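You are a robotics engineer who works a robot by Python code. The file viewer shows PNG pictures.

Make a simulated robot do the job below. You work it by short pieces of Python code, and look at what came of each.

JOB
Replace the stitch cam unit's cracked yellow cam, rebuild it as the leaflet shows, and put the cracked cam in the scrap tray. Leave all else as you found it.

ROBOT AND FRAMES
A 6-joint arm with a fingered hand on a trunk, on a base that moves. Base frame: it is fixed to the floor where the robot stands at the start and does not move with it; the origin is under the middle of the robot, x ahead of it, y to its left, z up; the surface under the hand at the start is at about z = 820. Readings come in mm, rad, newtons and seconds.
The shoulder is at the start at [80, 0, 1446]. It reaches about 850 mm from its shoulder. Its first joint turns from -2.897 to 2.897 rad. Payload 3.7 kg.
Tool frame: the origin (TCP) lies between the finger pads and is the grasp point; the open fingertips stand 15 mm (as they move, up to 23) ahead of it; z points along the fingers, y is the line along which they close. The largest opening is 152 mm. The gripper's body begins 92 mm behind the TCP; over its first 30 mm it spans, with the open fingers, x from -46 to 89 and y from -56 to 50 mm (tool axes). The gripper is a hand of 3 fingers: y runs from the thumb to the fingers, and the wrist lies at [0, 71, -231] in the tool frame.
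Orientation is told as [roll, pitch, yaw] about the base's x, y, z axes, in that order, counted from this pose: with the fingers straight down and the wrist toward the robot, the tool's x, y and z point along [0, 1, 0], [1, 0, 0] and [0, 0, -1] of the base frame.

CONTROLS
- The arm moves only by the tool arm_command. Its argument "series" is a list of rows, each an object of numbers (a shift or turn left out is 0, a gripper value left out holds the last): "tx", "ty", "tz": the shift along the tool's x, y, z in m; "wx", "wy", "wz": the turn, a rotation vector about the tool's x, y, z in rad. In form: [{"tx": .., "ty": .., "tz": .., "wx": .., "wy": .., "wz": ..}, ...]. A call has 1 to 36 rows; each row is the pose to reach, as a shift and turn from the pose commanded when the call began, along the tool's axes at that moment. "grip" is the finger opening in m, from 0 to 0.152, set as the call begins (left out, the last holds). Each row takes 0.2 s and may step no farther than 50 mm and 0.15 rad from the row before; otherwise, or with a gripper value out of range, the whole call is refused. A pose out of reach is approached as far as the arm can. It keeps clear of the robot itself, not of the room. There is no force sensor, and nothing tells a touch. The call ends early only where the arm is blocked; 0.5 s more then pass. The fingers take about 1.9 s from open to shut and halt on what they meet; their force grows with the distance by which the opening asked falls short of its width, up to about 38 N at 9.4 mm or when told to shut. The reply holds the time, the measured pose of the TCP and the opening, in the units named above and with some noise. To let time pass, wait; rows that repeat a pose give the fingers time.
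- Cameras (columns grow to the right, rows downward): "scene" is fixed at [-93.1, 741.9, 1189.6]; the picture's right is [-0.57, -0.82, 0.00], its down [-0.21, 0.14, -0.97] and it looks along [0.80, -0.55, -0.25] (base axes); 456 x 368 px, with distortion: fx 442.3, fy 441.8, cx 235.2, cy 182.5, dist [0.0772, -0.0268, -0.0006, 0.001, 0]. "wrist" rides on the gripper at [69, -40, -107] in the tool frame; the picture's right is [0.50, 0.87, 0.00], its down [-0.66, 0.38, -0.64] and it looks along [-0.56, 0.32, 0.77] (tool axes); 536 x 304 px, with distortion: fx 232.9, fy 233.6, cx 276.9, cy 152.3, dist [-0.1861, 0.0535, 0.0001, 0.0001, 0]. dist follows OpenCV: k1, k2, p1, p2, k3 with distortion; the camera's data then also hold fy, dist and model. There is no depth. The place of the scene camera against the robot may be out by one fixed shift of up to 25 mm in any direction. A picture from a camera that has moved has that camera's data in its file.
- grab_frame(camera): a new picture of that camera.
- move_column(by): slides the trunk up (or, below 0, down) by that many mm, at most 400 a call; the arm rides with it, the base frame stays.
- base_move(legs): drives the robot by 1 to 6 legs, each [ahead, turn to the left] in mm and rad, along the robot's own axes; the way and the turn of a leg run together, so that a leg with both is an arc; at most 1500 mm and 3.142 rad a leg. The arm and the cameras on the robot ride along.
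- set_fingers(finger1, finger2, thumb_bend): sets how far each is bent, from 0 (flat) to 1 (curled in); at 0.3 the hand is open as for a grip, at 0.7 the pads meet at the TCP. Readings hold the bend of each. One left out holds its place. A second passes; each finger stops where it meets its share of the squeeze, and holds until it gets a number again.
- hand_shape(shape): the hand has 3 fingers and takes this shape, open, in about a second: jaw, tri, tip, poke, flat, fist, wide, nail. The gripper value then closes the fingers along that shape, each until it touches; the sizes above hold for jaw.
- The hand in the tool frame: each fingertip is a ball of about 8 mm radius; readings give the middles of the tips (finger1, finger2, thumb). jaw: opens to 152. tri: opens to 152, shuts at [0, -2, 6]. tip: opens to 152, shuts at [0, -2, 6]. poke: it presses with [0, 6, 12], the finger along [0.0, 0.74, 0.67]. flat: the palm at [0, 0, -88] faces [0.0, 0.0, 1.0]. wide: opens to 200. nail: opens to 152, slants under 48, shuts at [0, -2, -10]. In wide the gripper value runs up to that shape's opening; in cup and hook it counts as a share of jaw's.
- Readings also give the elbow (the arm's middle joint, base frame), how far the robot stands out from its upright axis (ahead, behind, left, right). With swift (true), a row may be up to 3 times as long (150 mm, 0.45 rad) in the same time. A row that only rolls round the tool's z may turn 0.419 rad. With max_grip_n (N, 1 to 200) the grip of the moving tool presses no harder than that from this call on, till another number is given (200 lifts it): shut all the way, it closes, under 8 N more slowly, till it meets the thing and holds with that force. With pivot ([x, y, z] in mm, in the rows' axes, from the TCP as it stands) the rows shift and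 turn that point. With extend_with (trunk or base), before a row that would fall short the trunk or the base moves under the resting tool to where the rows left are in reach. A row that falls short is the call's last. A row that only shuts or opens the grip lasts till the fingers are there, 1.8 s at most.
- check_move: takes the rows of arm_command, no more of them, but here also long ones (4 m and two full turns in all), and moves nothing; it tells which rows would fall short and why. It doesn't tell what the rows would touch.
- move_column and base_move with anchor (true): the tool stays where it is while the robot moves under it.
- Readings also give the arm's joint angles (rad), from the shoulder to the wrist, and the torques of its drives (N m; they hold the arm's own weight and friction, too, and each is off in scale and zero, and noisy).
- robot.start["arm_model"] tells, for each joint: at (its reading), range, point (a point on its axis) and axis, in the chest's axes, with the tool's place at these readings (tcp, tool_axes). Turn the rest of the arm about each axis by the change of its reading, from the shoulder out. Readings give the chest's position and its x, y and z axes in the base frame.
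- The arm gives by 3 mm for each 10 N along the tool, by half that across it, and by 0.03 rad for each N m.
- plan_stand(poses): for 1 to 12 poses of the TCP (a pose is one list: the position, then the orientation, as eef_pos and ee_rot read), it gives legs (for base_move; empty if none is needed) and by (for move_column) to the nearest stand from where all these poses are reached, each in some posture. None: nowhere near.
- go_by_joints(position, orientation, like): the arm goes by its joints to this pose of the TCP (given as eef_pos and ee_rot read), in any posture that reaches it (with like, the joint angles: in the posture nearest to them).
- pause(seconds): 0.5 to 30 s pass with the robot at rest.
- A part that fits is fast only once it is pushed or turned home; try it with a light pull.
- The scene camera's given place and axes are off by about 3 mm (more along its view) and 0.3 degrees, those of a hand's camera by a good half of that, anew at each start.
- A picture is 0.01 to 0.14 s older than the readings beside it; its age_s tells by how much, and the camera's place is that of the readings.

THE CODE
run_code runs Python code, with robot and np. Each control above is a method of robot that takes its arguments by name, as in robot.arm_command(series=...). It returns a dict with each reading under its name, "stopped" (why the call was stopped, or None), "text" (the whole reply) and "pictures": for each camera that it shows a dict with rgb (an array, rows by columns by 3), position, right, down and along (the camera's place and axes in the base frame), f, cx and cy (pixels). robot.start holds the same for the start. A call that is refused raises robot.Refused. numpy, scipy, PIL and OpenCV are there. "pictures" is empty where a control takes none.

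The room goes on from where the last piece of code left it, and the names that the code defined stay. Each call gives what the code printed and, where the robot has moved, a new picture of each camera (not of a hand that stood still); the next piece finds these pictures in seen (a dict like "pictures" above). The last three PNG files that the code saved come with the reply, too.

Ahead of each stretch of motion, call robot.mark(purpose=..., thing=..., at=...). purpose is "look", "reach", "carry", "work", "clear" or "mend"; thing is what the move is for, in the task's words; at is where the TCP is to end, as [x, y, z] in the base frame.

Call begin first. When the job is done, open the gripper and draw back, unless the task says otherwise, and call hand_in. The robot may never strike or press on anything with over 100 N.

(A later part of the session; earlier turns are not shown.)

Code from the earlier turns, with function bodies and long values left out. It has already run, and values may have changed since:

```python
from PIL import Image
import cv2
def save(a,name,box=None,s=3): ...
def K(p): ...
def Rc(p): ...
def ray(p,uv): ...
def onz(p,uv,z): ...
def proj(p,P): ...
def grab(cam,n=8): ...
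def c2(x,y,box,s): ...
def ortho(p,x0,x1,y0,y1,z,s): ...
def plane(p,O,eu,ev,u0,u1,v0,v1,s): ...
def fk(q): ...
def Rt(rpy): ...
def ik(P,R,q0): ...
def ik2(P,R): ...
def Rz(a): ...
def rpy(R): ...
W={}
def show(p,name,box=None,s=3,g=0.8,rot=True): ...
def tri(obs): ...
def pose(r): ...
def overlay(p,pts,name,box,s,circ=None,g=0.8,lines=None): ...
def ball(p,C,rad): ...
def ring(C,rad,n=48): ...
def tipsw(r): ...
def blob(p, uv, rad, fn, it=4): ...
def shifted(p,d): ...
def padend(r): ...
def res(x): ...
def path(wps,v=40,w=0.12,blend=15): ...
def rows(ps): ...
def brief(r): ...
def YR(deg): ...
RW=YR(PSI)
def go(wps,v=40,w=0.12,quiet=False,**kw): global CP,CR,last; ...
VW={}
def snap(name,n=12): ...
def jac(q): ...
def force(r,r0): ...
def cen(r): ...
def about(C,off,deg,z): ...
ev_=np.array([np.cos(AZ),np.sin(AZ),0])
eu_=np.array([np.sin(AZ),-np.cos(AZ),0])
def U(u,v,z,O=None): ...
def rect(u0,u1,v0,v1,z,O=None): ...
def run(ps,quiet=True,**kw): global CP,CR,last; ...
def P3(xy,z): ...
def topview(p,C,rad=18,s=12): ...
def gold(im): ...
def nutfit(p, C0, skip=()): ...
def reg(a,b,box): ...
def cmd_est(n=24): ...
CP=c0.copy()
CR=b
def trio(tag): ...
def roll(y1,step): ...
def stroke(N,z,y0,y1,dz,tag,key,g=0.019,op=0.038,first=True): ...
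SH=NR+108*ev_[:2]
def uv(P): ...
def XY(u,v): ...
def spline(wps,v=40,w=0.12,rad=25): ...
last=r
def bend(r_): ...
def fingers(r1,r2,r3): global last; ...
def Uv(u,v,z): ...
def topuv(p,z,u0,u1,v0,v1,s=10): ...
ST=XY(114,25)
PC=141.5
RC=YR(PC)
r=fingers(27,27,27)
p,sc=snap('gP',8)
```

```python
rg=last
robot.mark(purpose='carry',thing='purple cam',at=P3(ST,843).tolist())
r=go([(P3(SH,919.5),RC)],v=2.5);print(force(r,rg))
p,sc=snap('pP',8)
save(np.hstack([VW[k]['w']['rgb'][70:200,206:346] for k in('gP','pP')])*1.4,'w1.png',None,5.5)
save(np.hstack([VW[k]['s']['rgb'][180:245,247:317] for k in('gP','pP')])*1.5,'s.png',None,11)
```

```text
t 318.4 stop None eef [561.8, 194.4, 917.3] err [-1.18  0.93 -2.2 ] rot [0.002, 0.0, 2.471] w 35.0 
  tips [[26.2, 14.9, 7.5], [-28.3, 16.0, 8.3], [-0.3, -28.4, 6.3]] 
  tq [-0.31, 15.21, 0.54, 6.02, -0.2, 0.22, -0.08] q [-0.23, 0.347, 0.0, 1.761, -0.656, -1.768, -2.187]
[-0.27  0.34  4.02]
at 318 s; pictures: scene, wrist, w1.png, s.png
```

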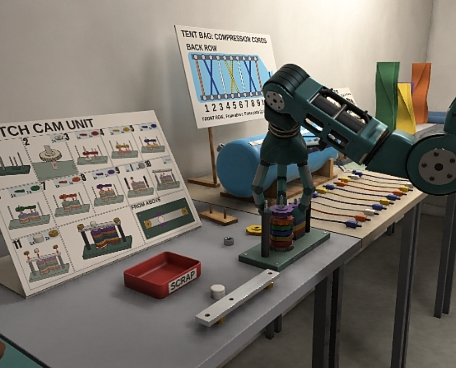

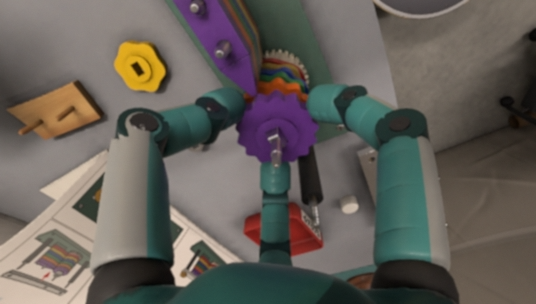

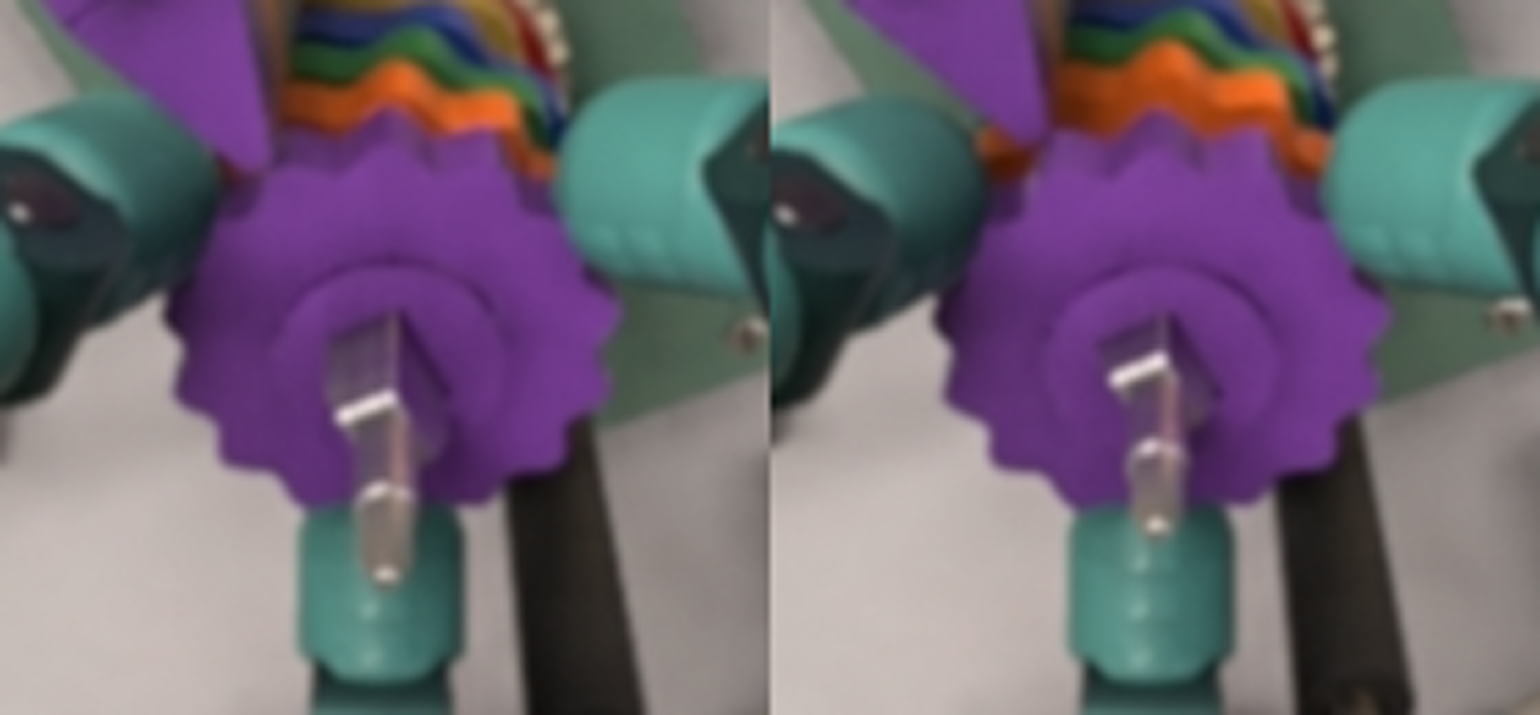

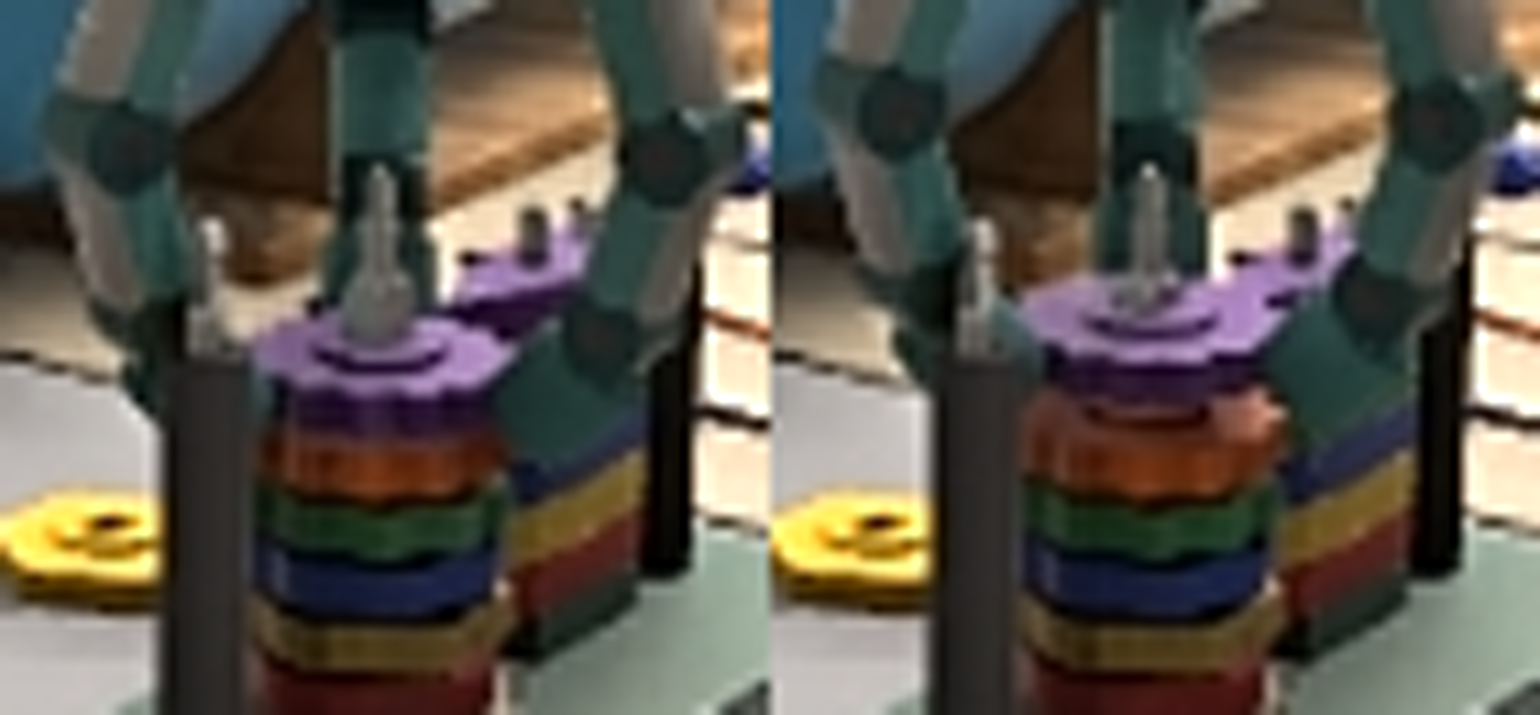

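```python
r=go([(P3(SH,935),RC,4),(P3(SH,962),RC,6)])
p,sc=snap('upP',12);show(p,'w0.png',(206,50,346,190),7);show(sc,'s0.png',(250,160,330,240),12)
Ts=[];Ms=[]
for k,v in VW.items():
    P,R=pose(v['r']);Ts.append(R.T@(v['w']['position']-P));Ms.append(Rc(v['w'])@R)
Ts=np.array(Ts);print(len(Ts),Ts.mean(0),Ts.std(0))
Mm=np.mean(Ms,0);print(Mm*100,np.std(Ms,0)*1000)
TC=dict(W['a']);TC['position']=Ts.mean(0);TC['right'],TC['down'],TC['along']=Mm
for z in(0,4.5,10,20,40,60): print(z,proj(TC,[0,0,z]))
```

```text
t 320.5 stop None eef [562.2, 193.0, 961.4] err [-0.78 -0.47 -0.6 ] rot [0.0, 0.0, 2.473] w 35.0 
  tips [[26.2, 14.9, 7.5], [-28.3, 16.0, 8.3], [-0.3, -28.4, 6.3]] 
  tq [-0.16, 15.72, 0.56, 5.0, -0.19, 0.29, -0.08] q [-0.232, 0.403, 0.0, 1.85, -0.679, -1.88, -2.278]
89 [  68.93  -39.99 -106.74] [0.92 0.82 0.87]
[[ 50.    86.6    0.01]
 [-66.25  38.26 -64.39]
 [-55.77  32.19  76.51]] [[1.12 0.65 1.27]
 [1.02 1.14 0.96]
 [0.95 1.28 0.81]]
0 [[277.21 138.66]]
4.5 [[277.21 134.06]]
10 [[277.2  128.75]]
20 [[277.18 119.89]]
40 [[277.16 104.8 ]]
60 [[277.14  92.45]]
at 321 s; pictures: scene, wrist, w0.png, s0.png
```

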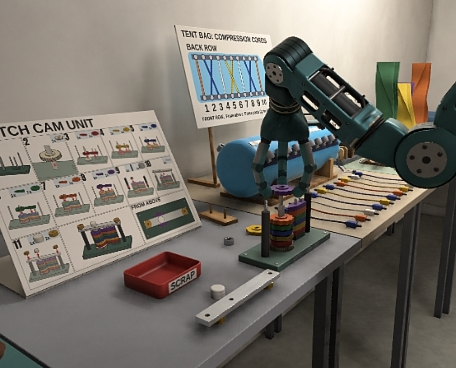

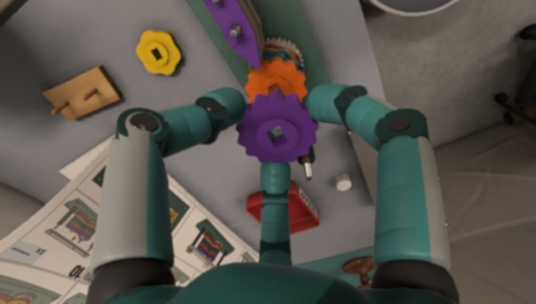

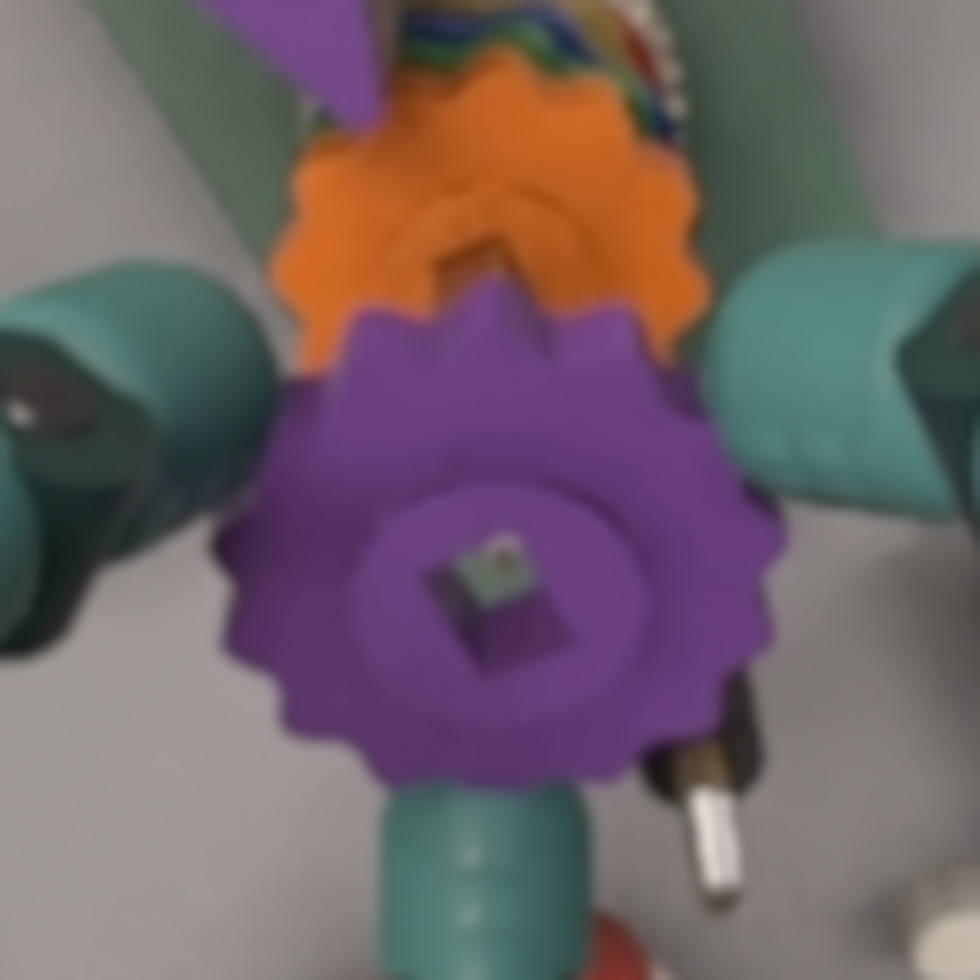

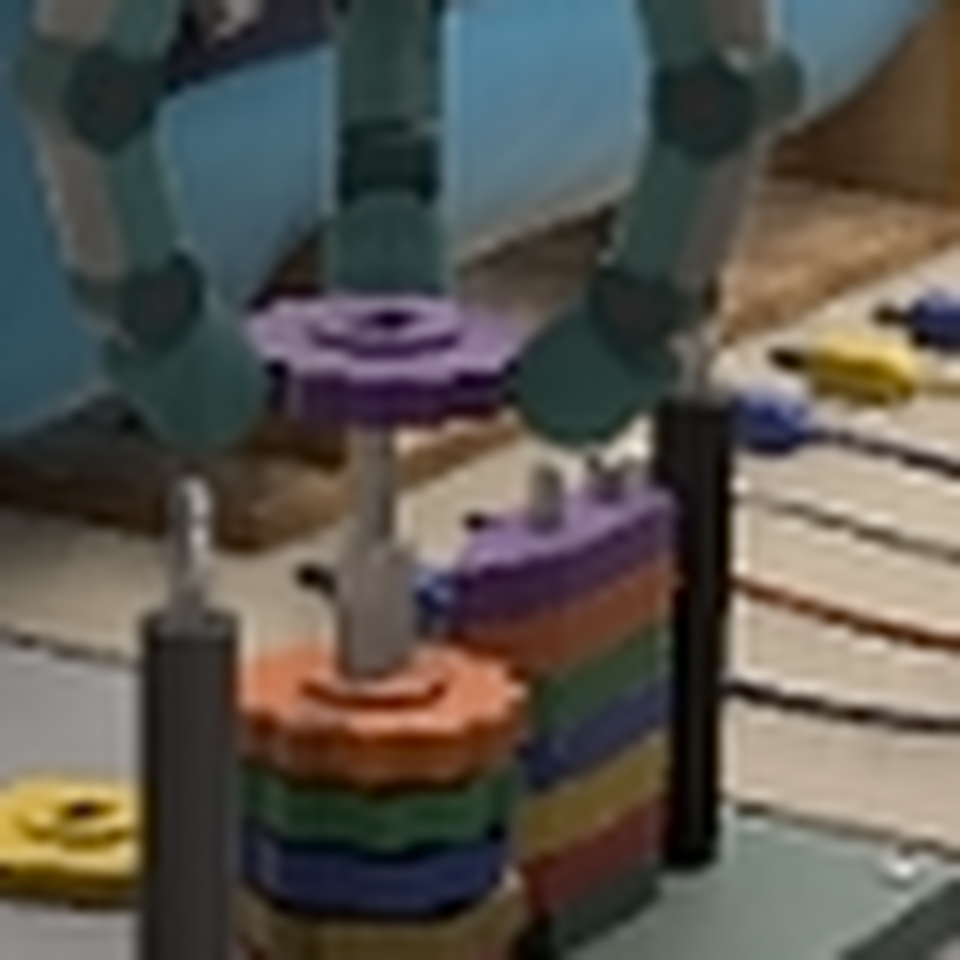

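```python
TC['position']=Ts.mean(0)+1.4*Mm[0]
def tz(px,z): return onz(TC,px,z)
ST2=ST+[1.7,-1.5]
def to_stack(z,xy=None):
    xy=ST2 if xy is None else xy
    return spline([(P3(SH,970),RC,10),(P3(XY(88,19),970),RC),(P3(xy,935),RC),(P3(xy,z+12),RC,28),(P3(xy,z),RC,4)])
r=run(to_stack(846),quiet=False);r0=r
p,sc=snap('pkP0',8)
r=go([(P3(ST2,842.5),RC)],v=2);print(force(r,r0))
p,sc=snap('pkP',8)
save(np.hstack([VW[k]['w']['rgb'][70:200,206:346] for k in('pkP0','pkP')])*1.4,'w1.png',None,5.5)
save(np.hstack([VW[k]['s']['rgb'][210:260,198:262] for k in('pkP0','pkP')])*1.5,'s.png',None,12)
a,b=VW['pkP0'],VW['pkP']
print('scene cam',reg(a['s']['rgb'],b['s']['rgb'],(221,226,236,238)),'hand',reg(a['s']['rgb'],b['s']['rgb'],(205,140,250,175)))
```

```text
t 322.6 stop None eef [662.2, 253.9, 844.6] err [-2.4   1.61 -1.4 ] rot [0.002, 0.0, 2.471] w 35.1 
  tips [[26.2, 14.9, 7.5], [-28.3, 16.0, 8.3], [-0.3, -28.4, 6.3]] 
  tq [-0.05, 20.43, 0.22, 6.39, -0.38, 0.25, -0.13] q [-0.232, 0.705, 0.0, 0.841, -0.667, -1.319, -1.843]
t 323.3 stop None eef [663.2, 252.8, 842.3] err [-1.4   0.51 -0.2 ] rot [0.0, 0.0, 2.473] w 34.7 
  tips [[26.2, 14.9, 7.5], [-28.3, 16.0, 8.3], [-0.3, -28.4, 6.3]] 
  tq [-0.04, 19.05, 0.74, 4.75, -0.16, 0.24, -0.05] q [-0.23, 0.71, 0.0, 0.822, -0.668, -1.307, -1.834]
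[ 0.56  0.16 -4.17]
scene cam [-0.18  0.65  0.97  1.59] hand [0.03 1.06 1.   0.21]
at 323 s; pictures: scene, wrist, w1.png, s.png
```

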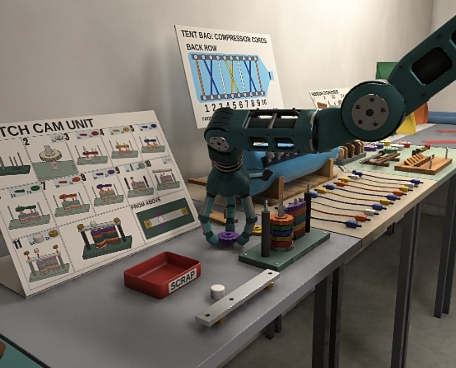

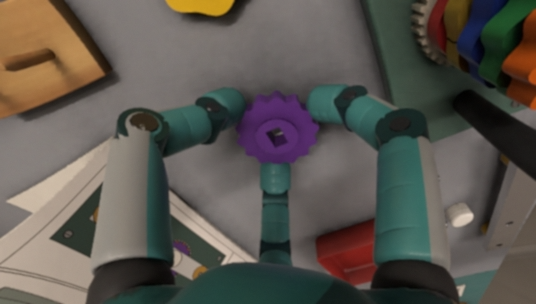

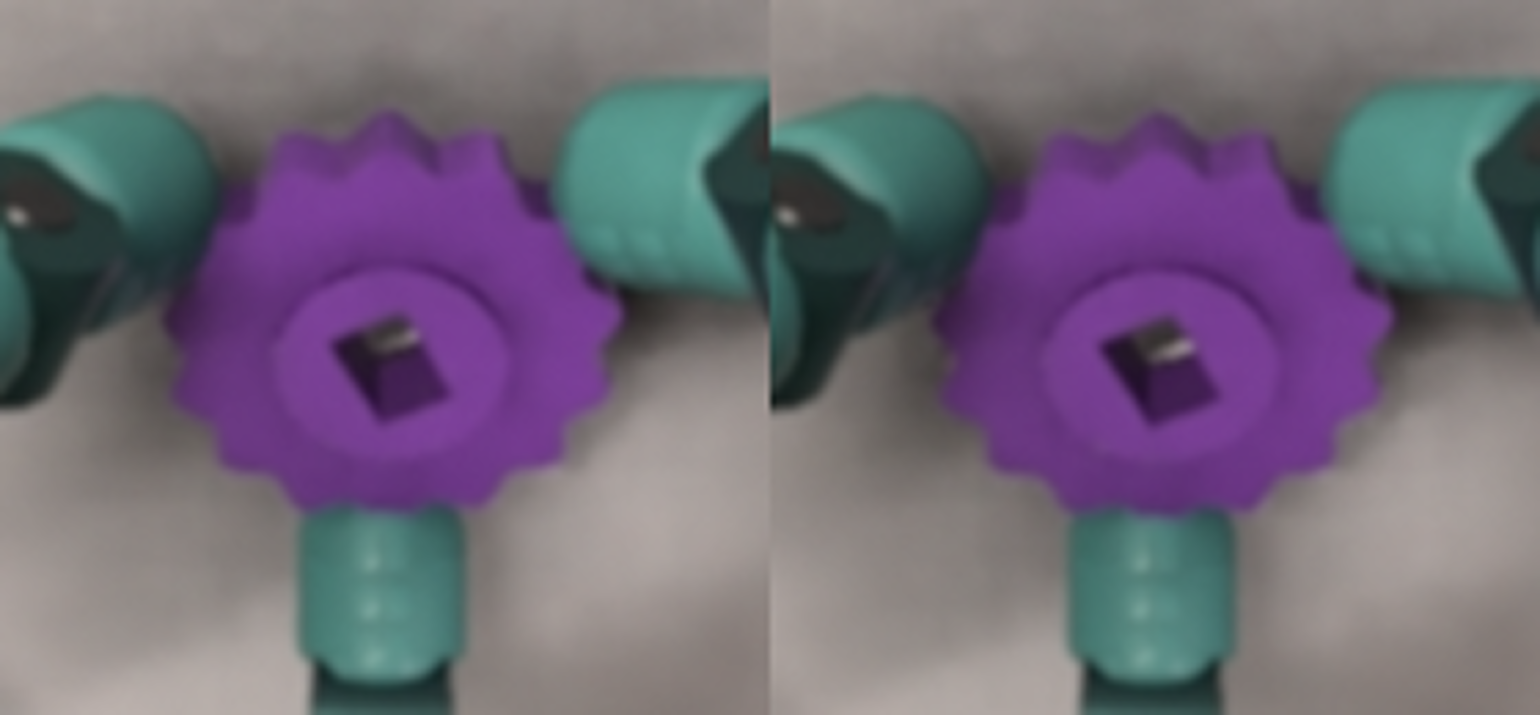

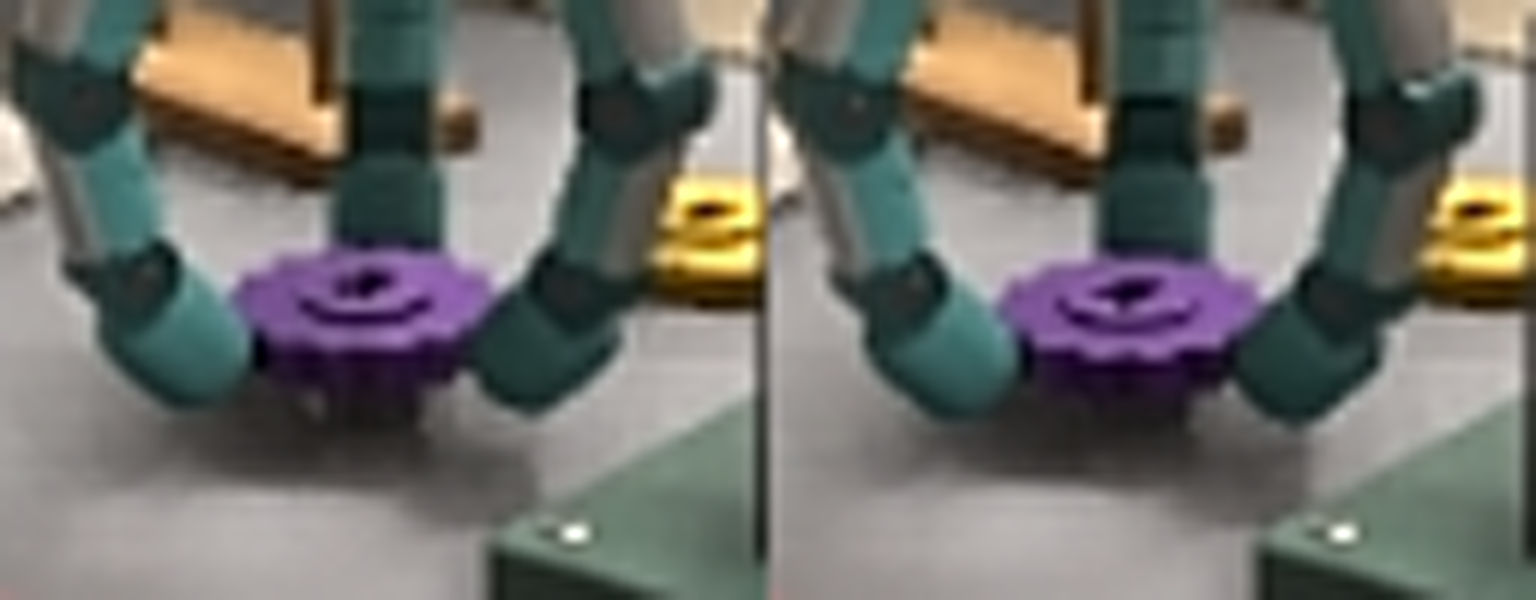

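```python
STK={'P':(ST2.copy(),843.8,PC)};GRP={'P':(SH.copy(),912.5,PC,27)}
def leave_stack(thing,nxt,z,yaw,tag,xy=None):
    xy=SH if xy is None else xy;s=CP[:2].copy();z0=CP[2];R0_=CR.copy()
    robot.mark(purpose='clear',thing=thing,at=P3(s,z0+40).tolist())
    run([(CP,CR),(CP,CR)],grip=0.064)
    run(spline([(P3(s,z0+14),R0_,8),(P3(s,z0+34),R0_,20)]));snap('st'+tag,6)
    robot.mark(purpose='reach',thing=nxt,at=P3(xy,z).tolist());R=YR(yaw)
    return run(spline([(P3(XY(108,23),940),R),(P3(XY(85,16),970),R),(P3(xy,970),R,28),(P3(xy,z+22),R,20),(P3(xy,z+8),R,9),(P3(xy,z),R,5)]),quiet=False)
PC=139.8;RC=YR(PC)
SH2=SH+[0.2,0.6]
r=leave_stack('purple cam','orange cam',902,PC,'P',SH2)
p,sc=snap('aO',8)
def pair(ks,wb=(206,70,346,200),sb=(247,185,317,255)):
    save(np.hstack([VW[k]['w']['rgb'][wb[1]:wb[3],wb[0]:wb[2]] for k in ks])*1.4,'w1.png',None,11/len(ks))
    save(np.hstack([VW[k]['s']['rgb'][sb[1]:sb[3],sb[0]:sb[2]] for k in ks])*1.5,'s.png',None,22/len(ks))
pair(['stP','aO'],sb=(210,185,317,265));save(VW['aO']['s']['rgb'][185:265,210:317]*1.5,'s.png',None,11)
```

```text
t 327.9 stop None eef [563.3, 193.3, 901.9] err [ 0.12 -0.77 -0.1 ] rot [0.001, 0.001, 2.437] w 64.9 
  tips [[35.0, 20.4, 5.5], [-34.9, 20.1, 5.3], [-0.3, -40.0, 5.7]] 
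  tq [-1.06, 14.31, -0.11, 6.28, -0.27, 0.5, 0.0] q [-0.236, 0.337, 0.0, 1.705, -0.667, -1.735, -2.119]
at 328 s; pictures: scene, wrist, w1.png, s.png
```

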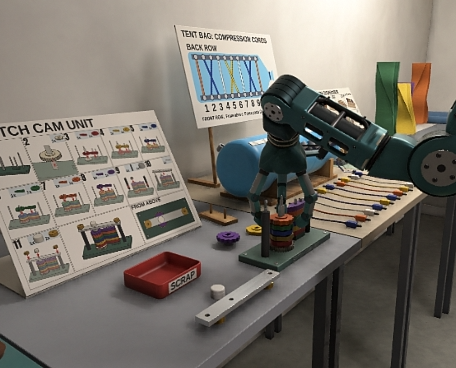

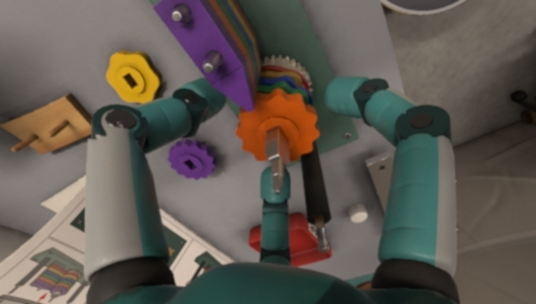

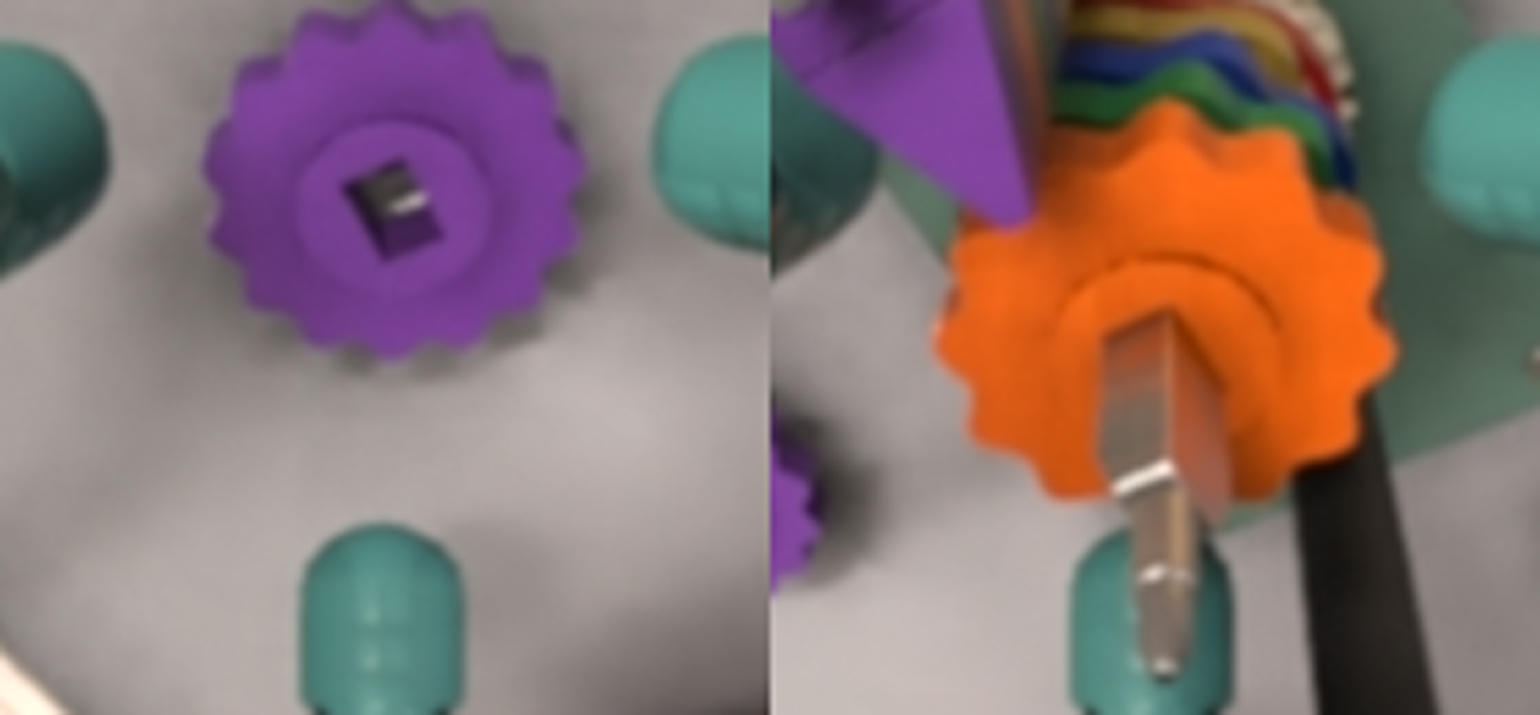

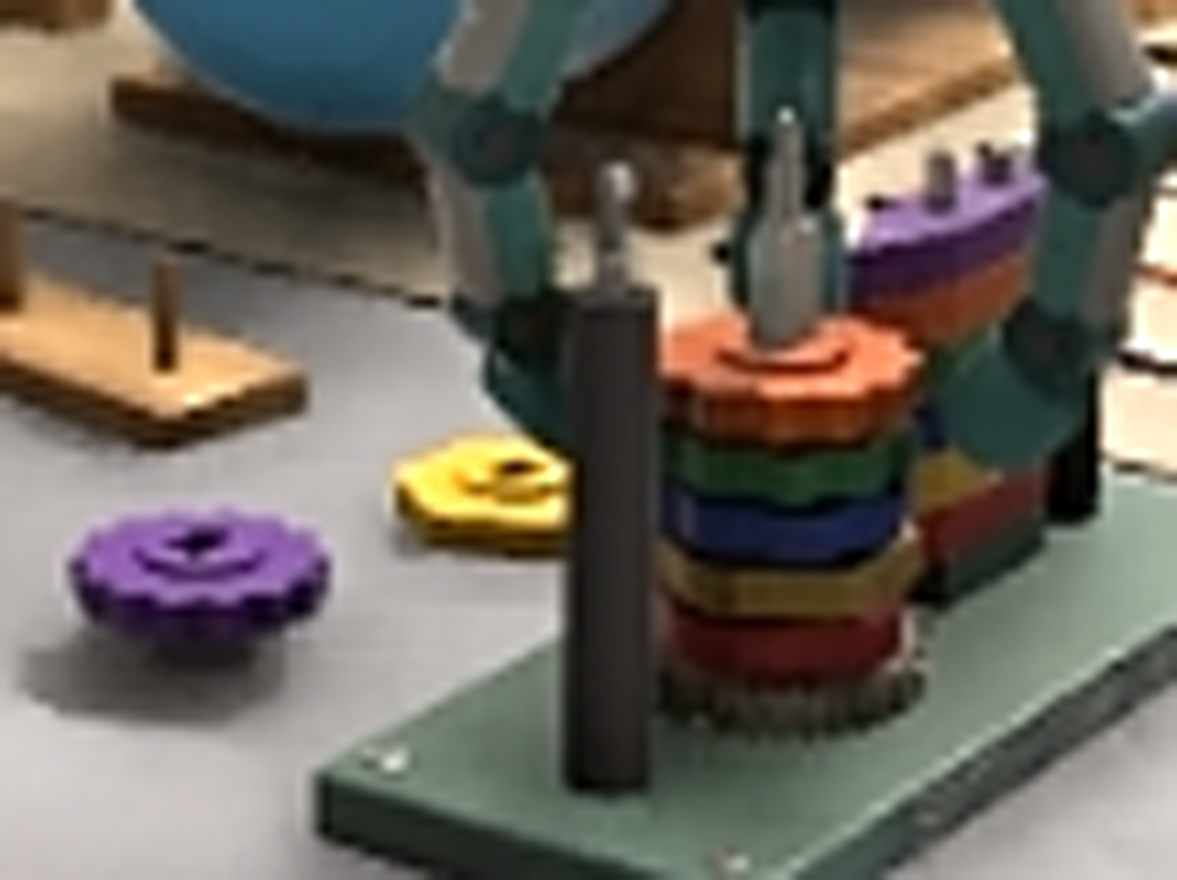

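```python
r=fingers(27.5,27.5,27.5);print(cen(r));rg=r
snap('gO',8);GRP['O']=(SH2.copy(),902,PC,27.5)
robot.mark(purpose='carry',thing='orange cam',at=P3(ST2,855).tolist())
r=go([(P3(SH2,911),RC)],v=2.3);print(force(r,rg))
snap('pO',8);pair(['gO','pO'])
```

```text
fingers [0.58, 0.58, 0.6] r [31.01 31.47 29.6 ] z [7.1 6.9 7.6] err [-1.38 -0.27  0.3 ] tq [0.15, 14.16, 0.44, 5.04, -0.34, 0.39, -0.08] None
(array([-0.27,  1.09]), np.float64(30.691932120818894))
t 330.4 stop None eef [563.2, 194.4, 910.1] err [ 0.02  0.33 -0.9 ] rot [0.001, 0.001, 2.437] w 37.0 
  tips [[25.5, 15.5, 6.6], [-27.5, 15.3, 6.9], [0.0, -29.6, 7.6]] 
  tq [-0.37, 13.89, 0.04, 5.65, -0.33, 0.3, -0.1] q [-0.237, 0.346, 0.0, 1.73, -0.672, -1.761, -2.138]
[-0.82  0.26  1.22]
at 330 s; pictures: scene, wrist, w1.png, s.png
```

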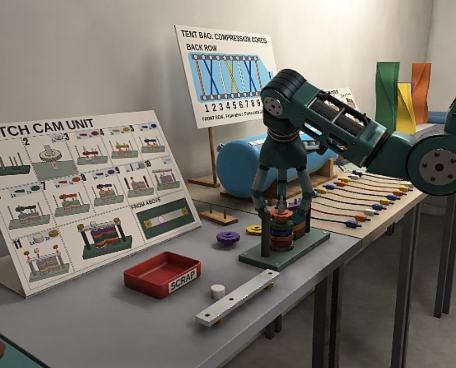

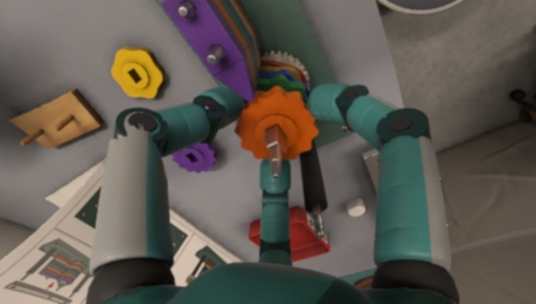

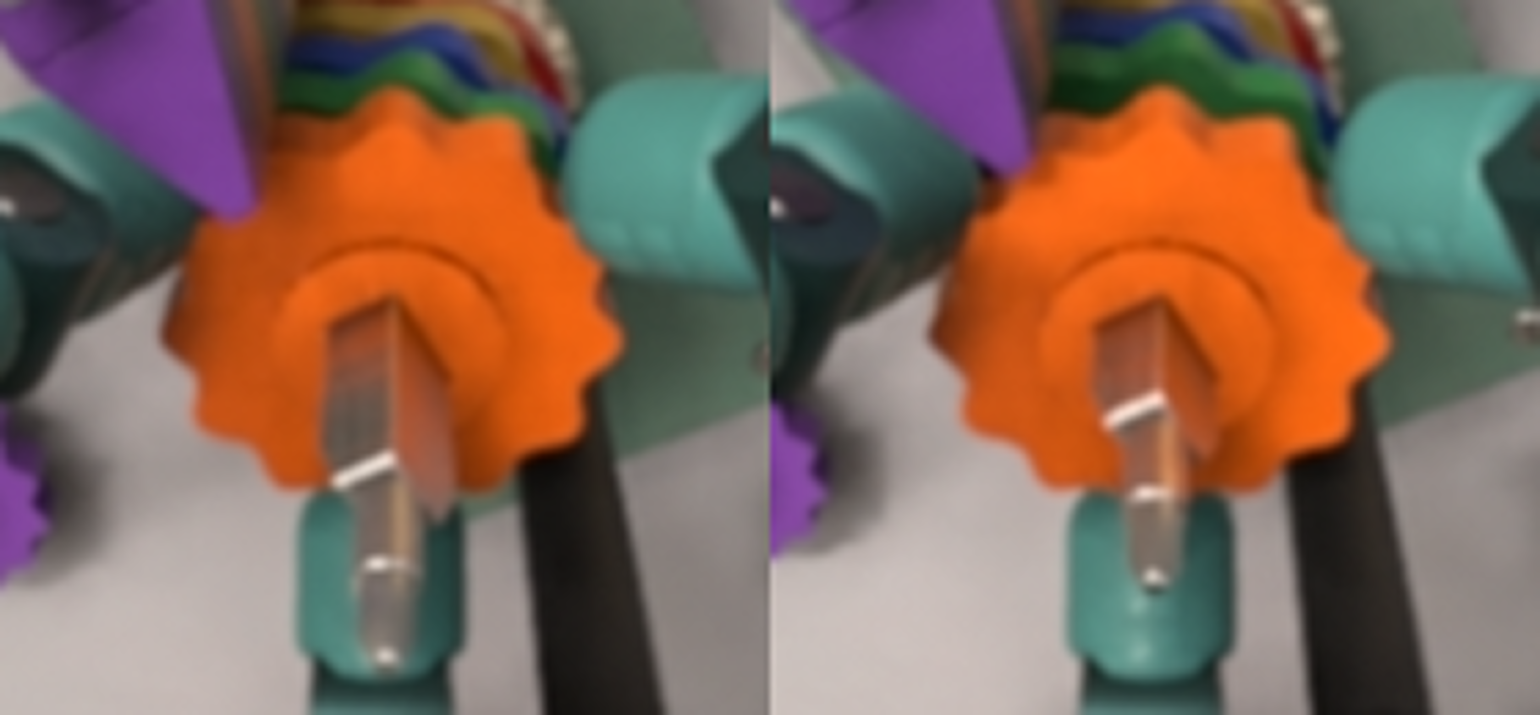

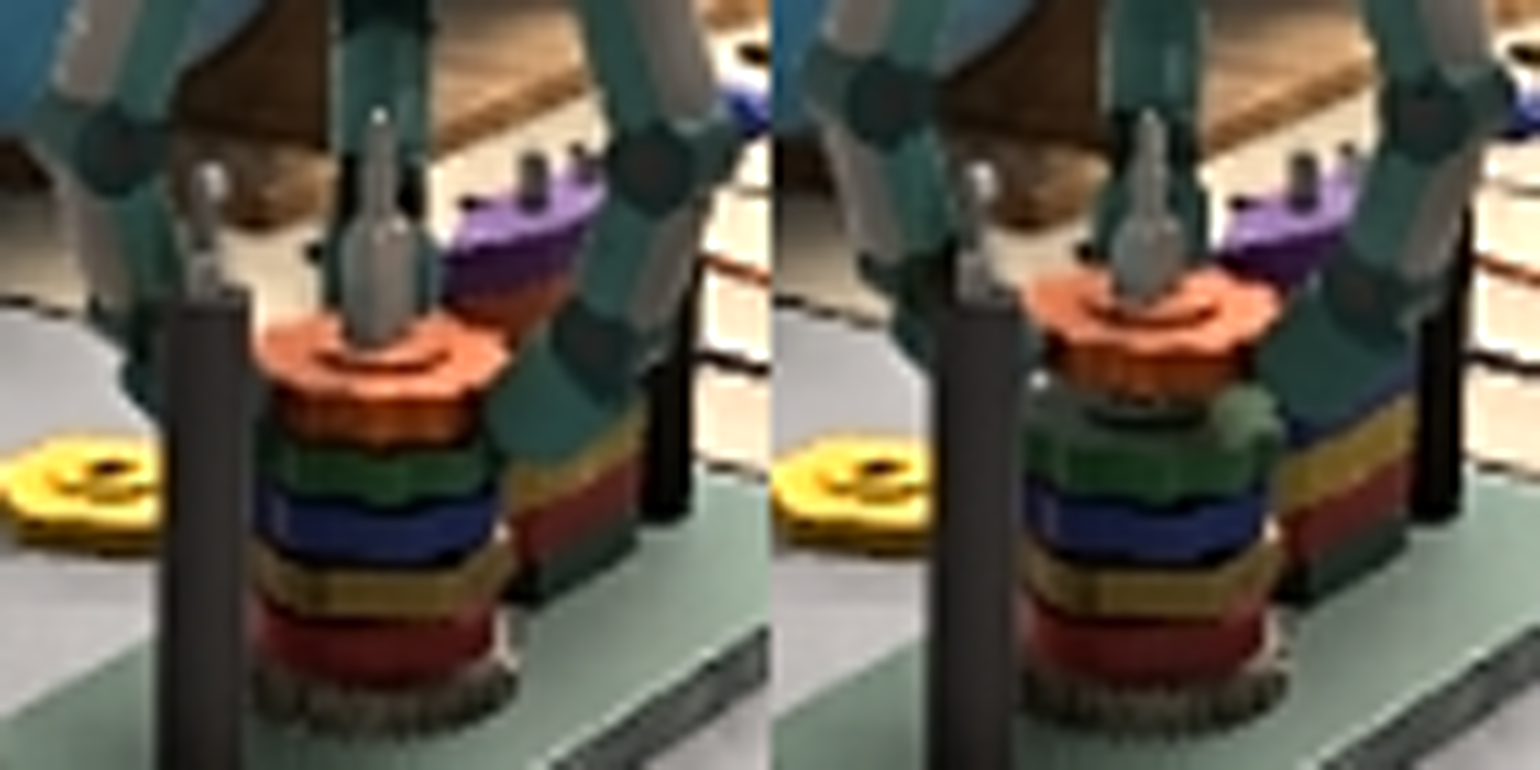

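```python
r=go([(P3(SH2,935),RC,3.5),(P3(SH2,963),RC,6)])
p,sc=snap('upO',12)
def toolview(rgb,zt,yaw,rad=30,s=12,grid=True,c=(0,0)):
    # plane zt below the TCP, axes u up / v left (table frame), origin on the tool axis
    R=YR(yaw);us=np.arange(rad,-rad,-1/s)-.5/s;Uu,Vv=np.meshgrid(us+c[0],us+c[1],indexing='ij')
    P=(Uu.reshape(-1,1)*eu_+Vv.reshape(-1,1)*ev_+[0,0,-zt])@R
    q=proj(TC,P).reshape(Uu.shape+(2,)).astype(np.float32)
    a=cv2.remap(rgb.astype(np.float32),q[...,0],q[...,1],cv2.INTER_CUBIC)
    a=np.clip(255*(np.clip(a,0,255)/255)**0.7*1.1,0,255).astype(np.uint8).copy()
    if grid:
        n=a.shape[0];cv2.line(a,(n//2,0),(n//2,n),(255,255,255),1);cv2.line(a,(0,n//2),(n,n//2),(255,255,255),1)
        for k in range(-rad,rad+1,5):
            x=n//2+k*s;cv2.line(a,(x,n//2-4),(x,n//2+4),(255,255,255),1);cv2.line(a,(n//2-4,x),(n//2+4,x),(255,255,255),1)
    return a
Image.fromarray(np.hstack([toolview(VW['upP']['w']['rgb'],2.2,141.5,28,9),toolview(VW['upO']['w']['rgb'],3.3,PC,28,9),toolview(VW['stP']['w']['rgb'],2.2+33,141.5,28,9)])).save('t.png')
save(np.hstack([VW[k]['s']['rgb'][165:215,250:315] for k in('upP','upO')])*1.5,'s.png',None,11)
```

```text
t 333.1 stop None eef [564.2, 193.5, 961.5] err [ 1.02 -0.57 -1.5 ] rot [-0.001, 0.002, 2.437] w 37.1 
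  tips [[25.5, 15.5, 6.6], [-27.5, 15.3, 6.9], [0.0, -29.6, 7.6]] 
  tq [-0.34, 16.02, 0.83, 5.09, -0.24, 0.36, -0.1] q [-0.237, 0.412, 0.0, 1.834, -0.7, -1.894, -2.25]
at 333 s; pictures: scene, wrist, t.png, s.png
```

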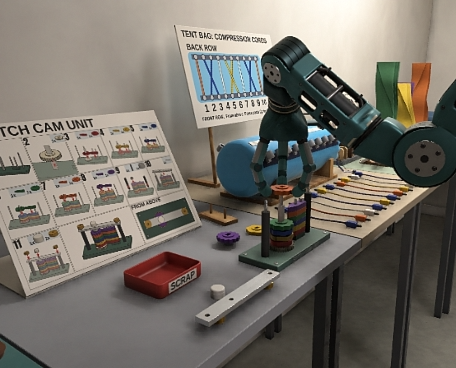

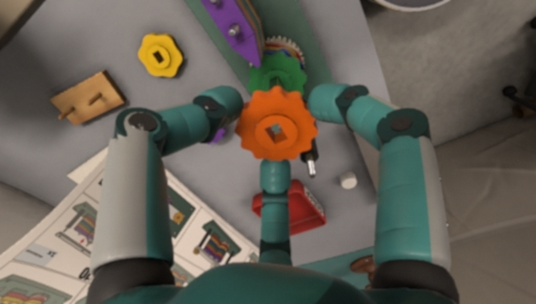

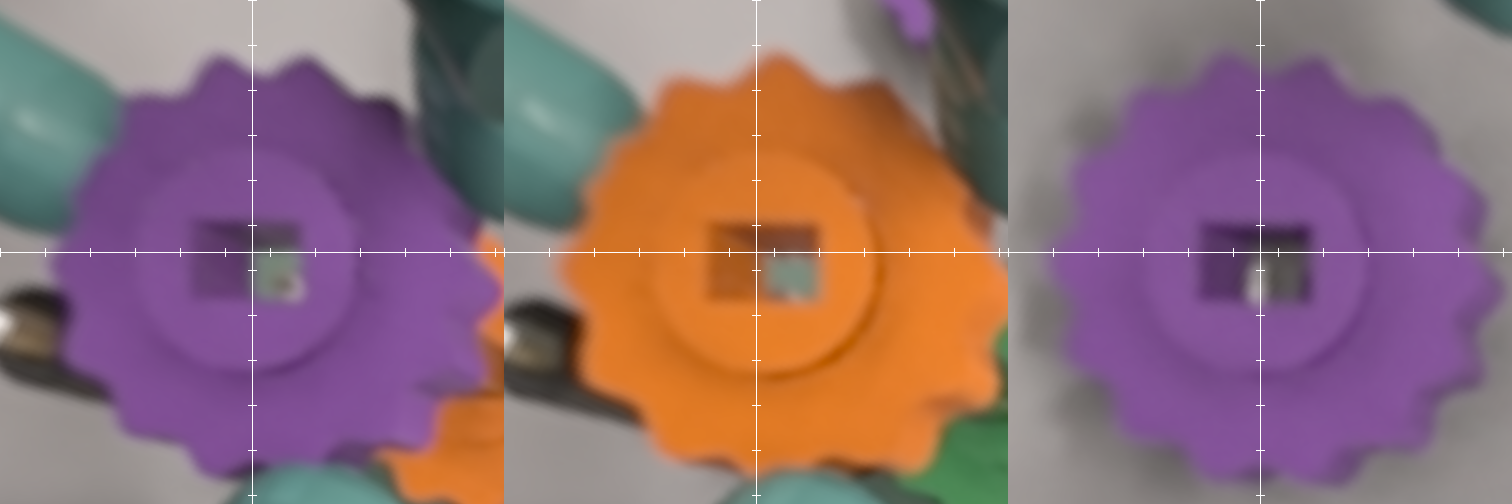

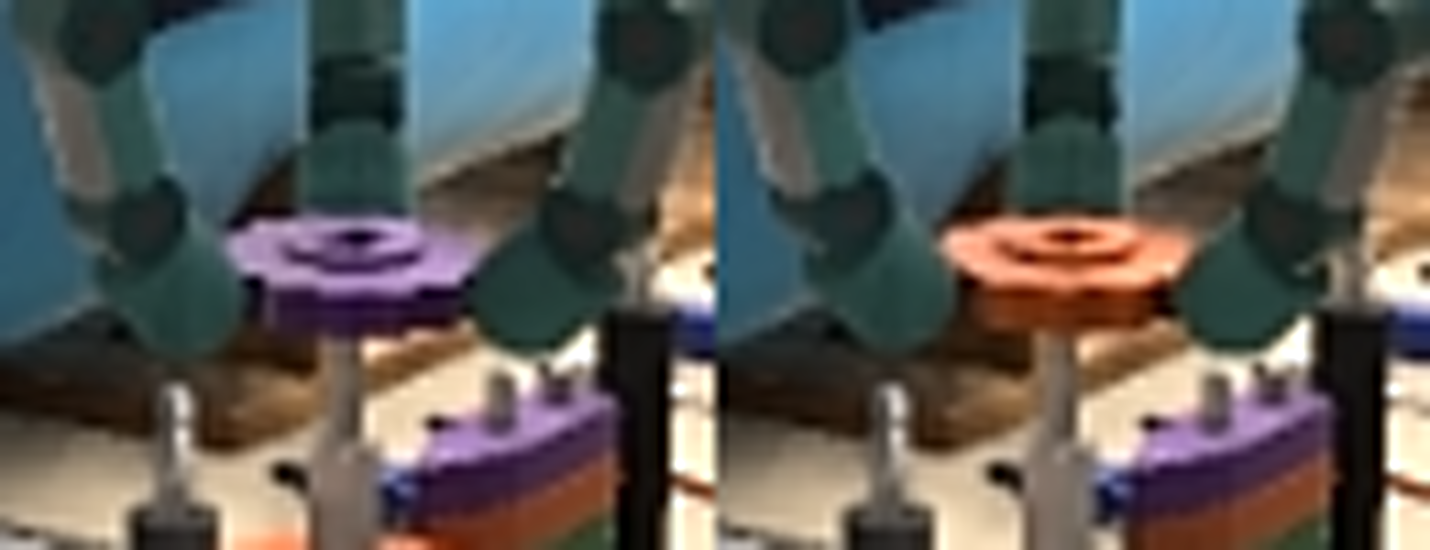

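```python
xy=ST2+1.2*ev_[:2]
r=run(to_stack(854.8,xy),quiet=False);print(force(r,VW['pkP0']['r']))
snap('pkO',8);STK['O']=(xy.copy(),855.3,PC)
pair(['pkP','pkO'],sb=(198,205,262,260))
```

```text
t 335.4 stop None eef [663.6, 253.0, 854.0] err [-0.61 -0.42 -0.8 ] rot [0.001, 0.002, 2.439] w 37.1 
  tips [[25.5, 15.5, 6.6], [-27.5, 15.3, 6.9], [0.0, -29.6, 7.6]] 
  tq [-0.29, 19.74, 0.65, 4.72, -0.23, 0.28, -0.06] q [-0.236, 0.716, 0.0, 0.855, -0.674, -1.361, -1.827]
[ 0.52  0.2  -3.24]
at 335 s; pictures: scene, wrist, w1.png, s.png
```

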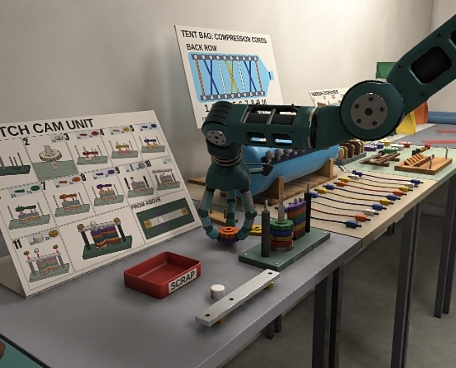

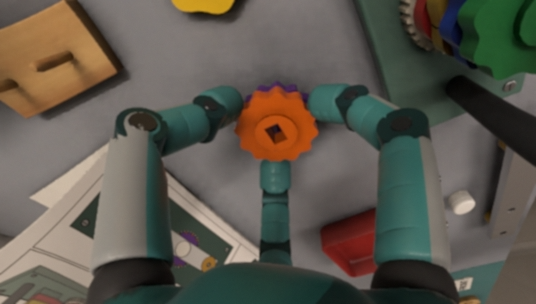

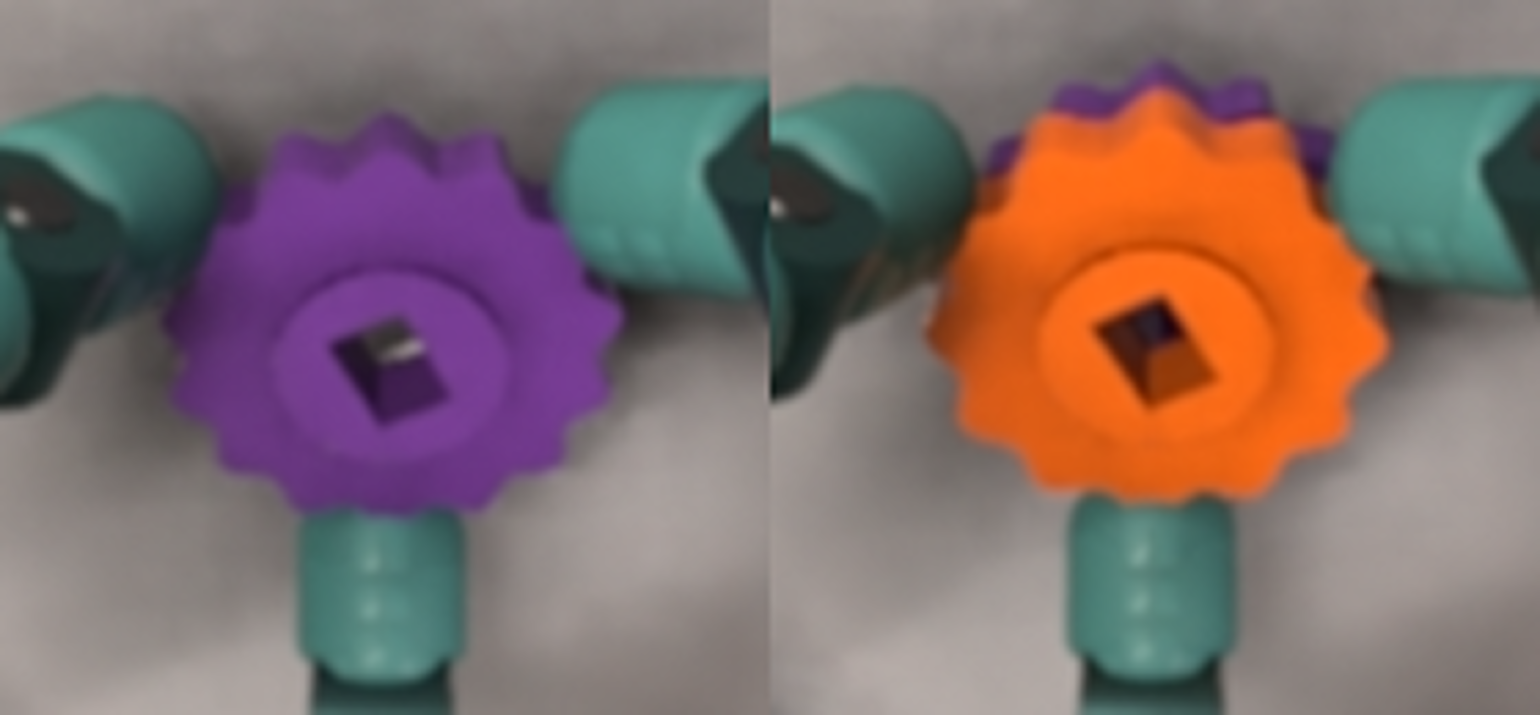

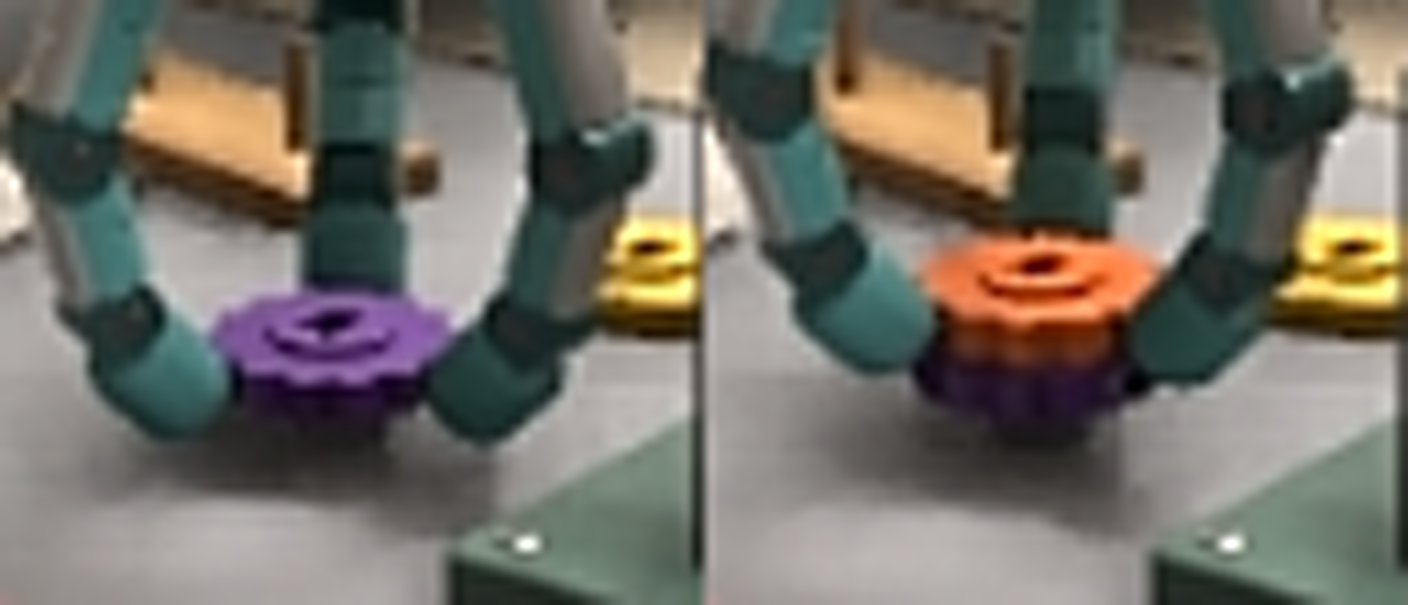

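```python
SH3=SH+[0.0,0.9]
r=leave_stack('orange cam','green cam',891,PC,'O',SH3)
snap('aG',6)
r=fingers(27,27,27);print(cen(r));rg=r
snap('gG',8);GRP['G']=(SH3.copy(),891,PC,27)
robot.mark(purpose='carry',thing='green cam',at=P3(ST2,866).tolist())
r=go([(P3(SH3,901),RC)],v=2.5);print(force(r,rg))
snap('pG',8);pair(['aG','gG','pG'],sb=(247,185,317,262))
Image.fromarray(toolview(VW['stO']['w']['rgb'],3.3+33,PC,28,9)).save('t.png')
```

```text
t 340.0 stop None eef [563.1, 193.9, 888.8] err [ 0.12 -0.47 -2.2 ] rot [0.003, 0.001, 2.437] w 64.1 
  tips [[35.1, 20.2, 6.0], [-34.9, 19.8, 6.0], [0.0, -40.6, 5.8]] 
  tq [-0.17, 14.54, 0.34, 5.85, -0.22, 0.4, -0.07] q [-0.237, 0.33, 0.0, 1.674, -0.663, -1.705, -2.093]
fingers [0.58, 0.57, 0.59] r [31.87 31.61 27.9 ] z [7.3 8.9 5.7] err [ 1.12  0.53 -1.1 ] tq [-0.64, 13.83, 0.61, 4.53, -0.22, 0.24, -0.14] None
(array([0.15, 2.56]), np.float64(30.45796819979891))
t 342.3 stop None eef [562.8, 193.5, 899.9] err [-0.18 -0.87 -1.1 ] rot [0.001, 0.001, 2.439] w 36.2 
  tips [[27.2, 16.6, 7.3], [-27.6, 15.4, 8.9], [0.0, -28.1, 5.9]] 
  tq [-0.73, 15.38, 0.32, 6.1, -0.24, 0.25, -0.01] q [-0.236, 0.337, 0.0, 1.7, -0.667, -1.73, -2.115]
[-0.53  1.1   4.35]
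at 342 s; pictures: scene, wrist, w1.png, s.png, t.png
```

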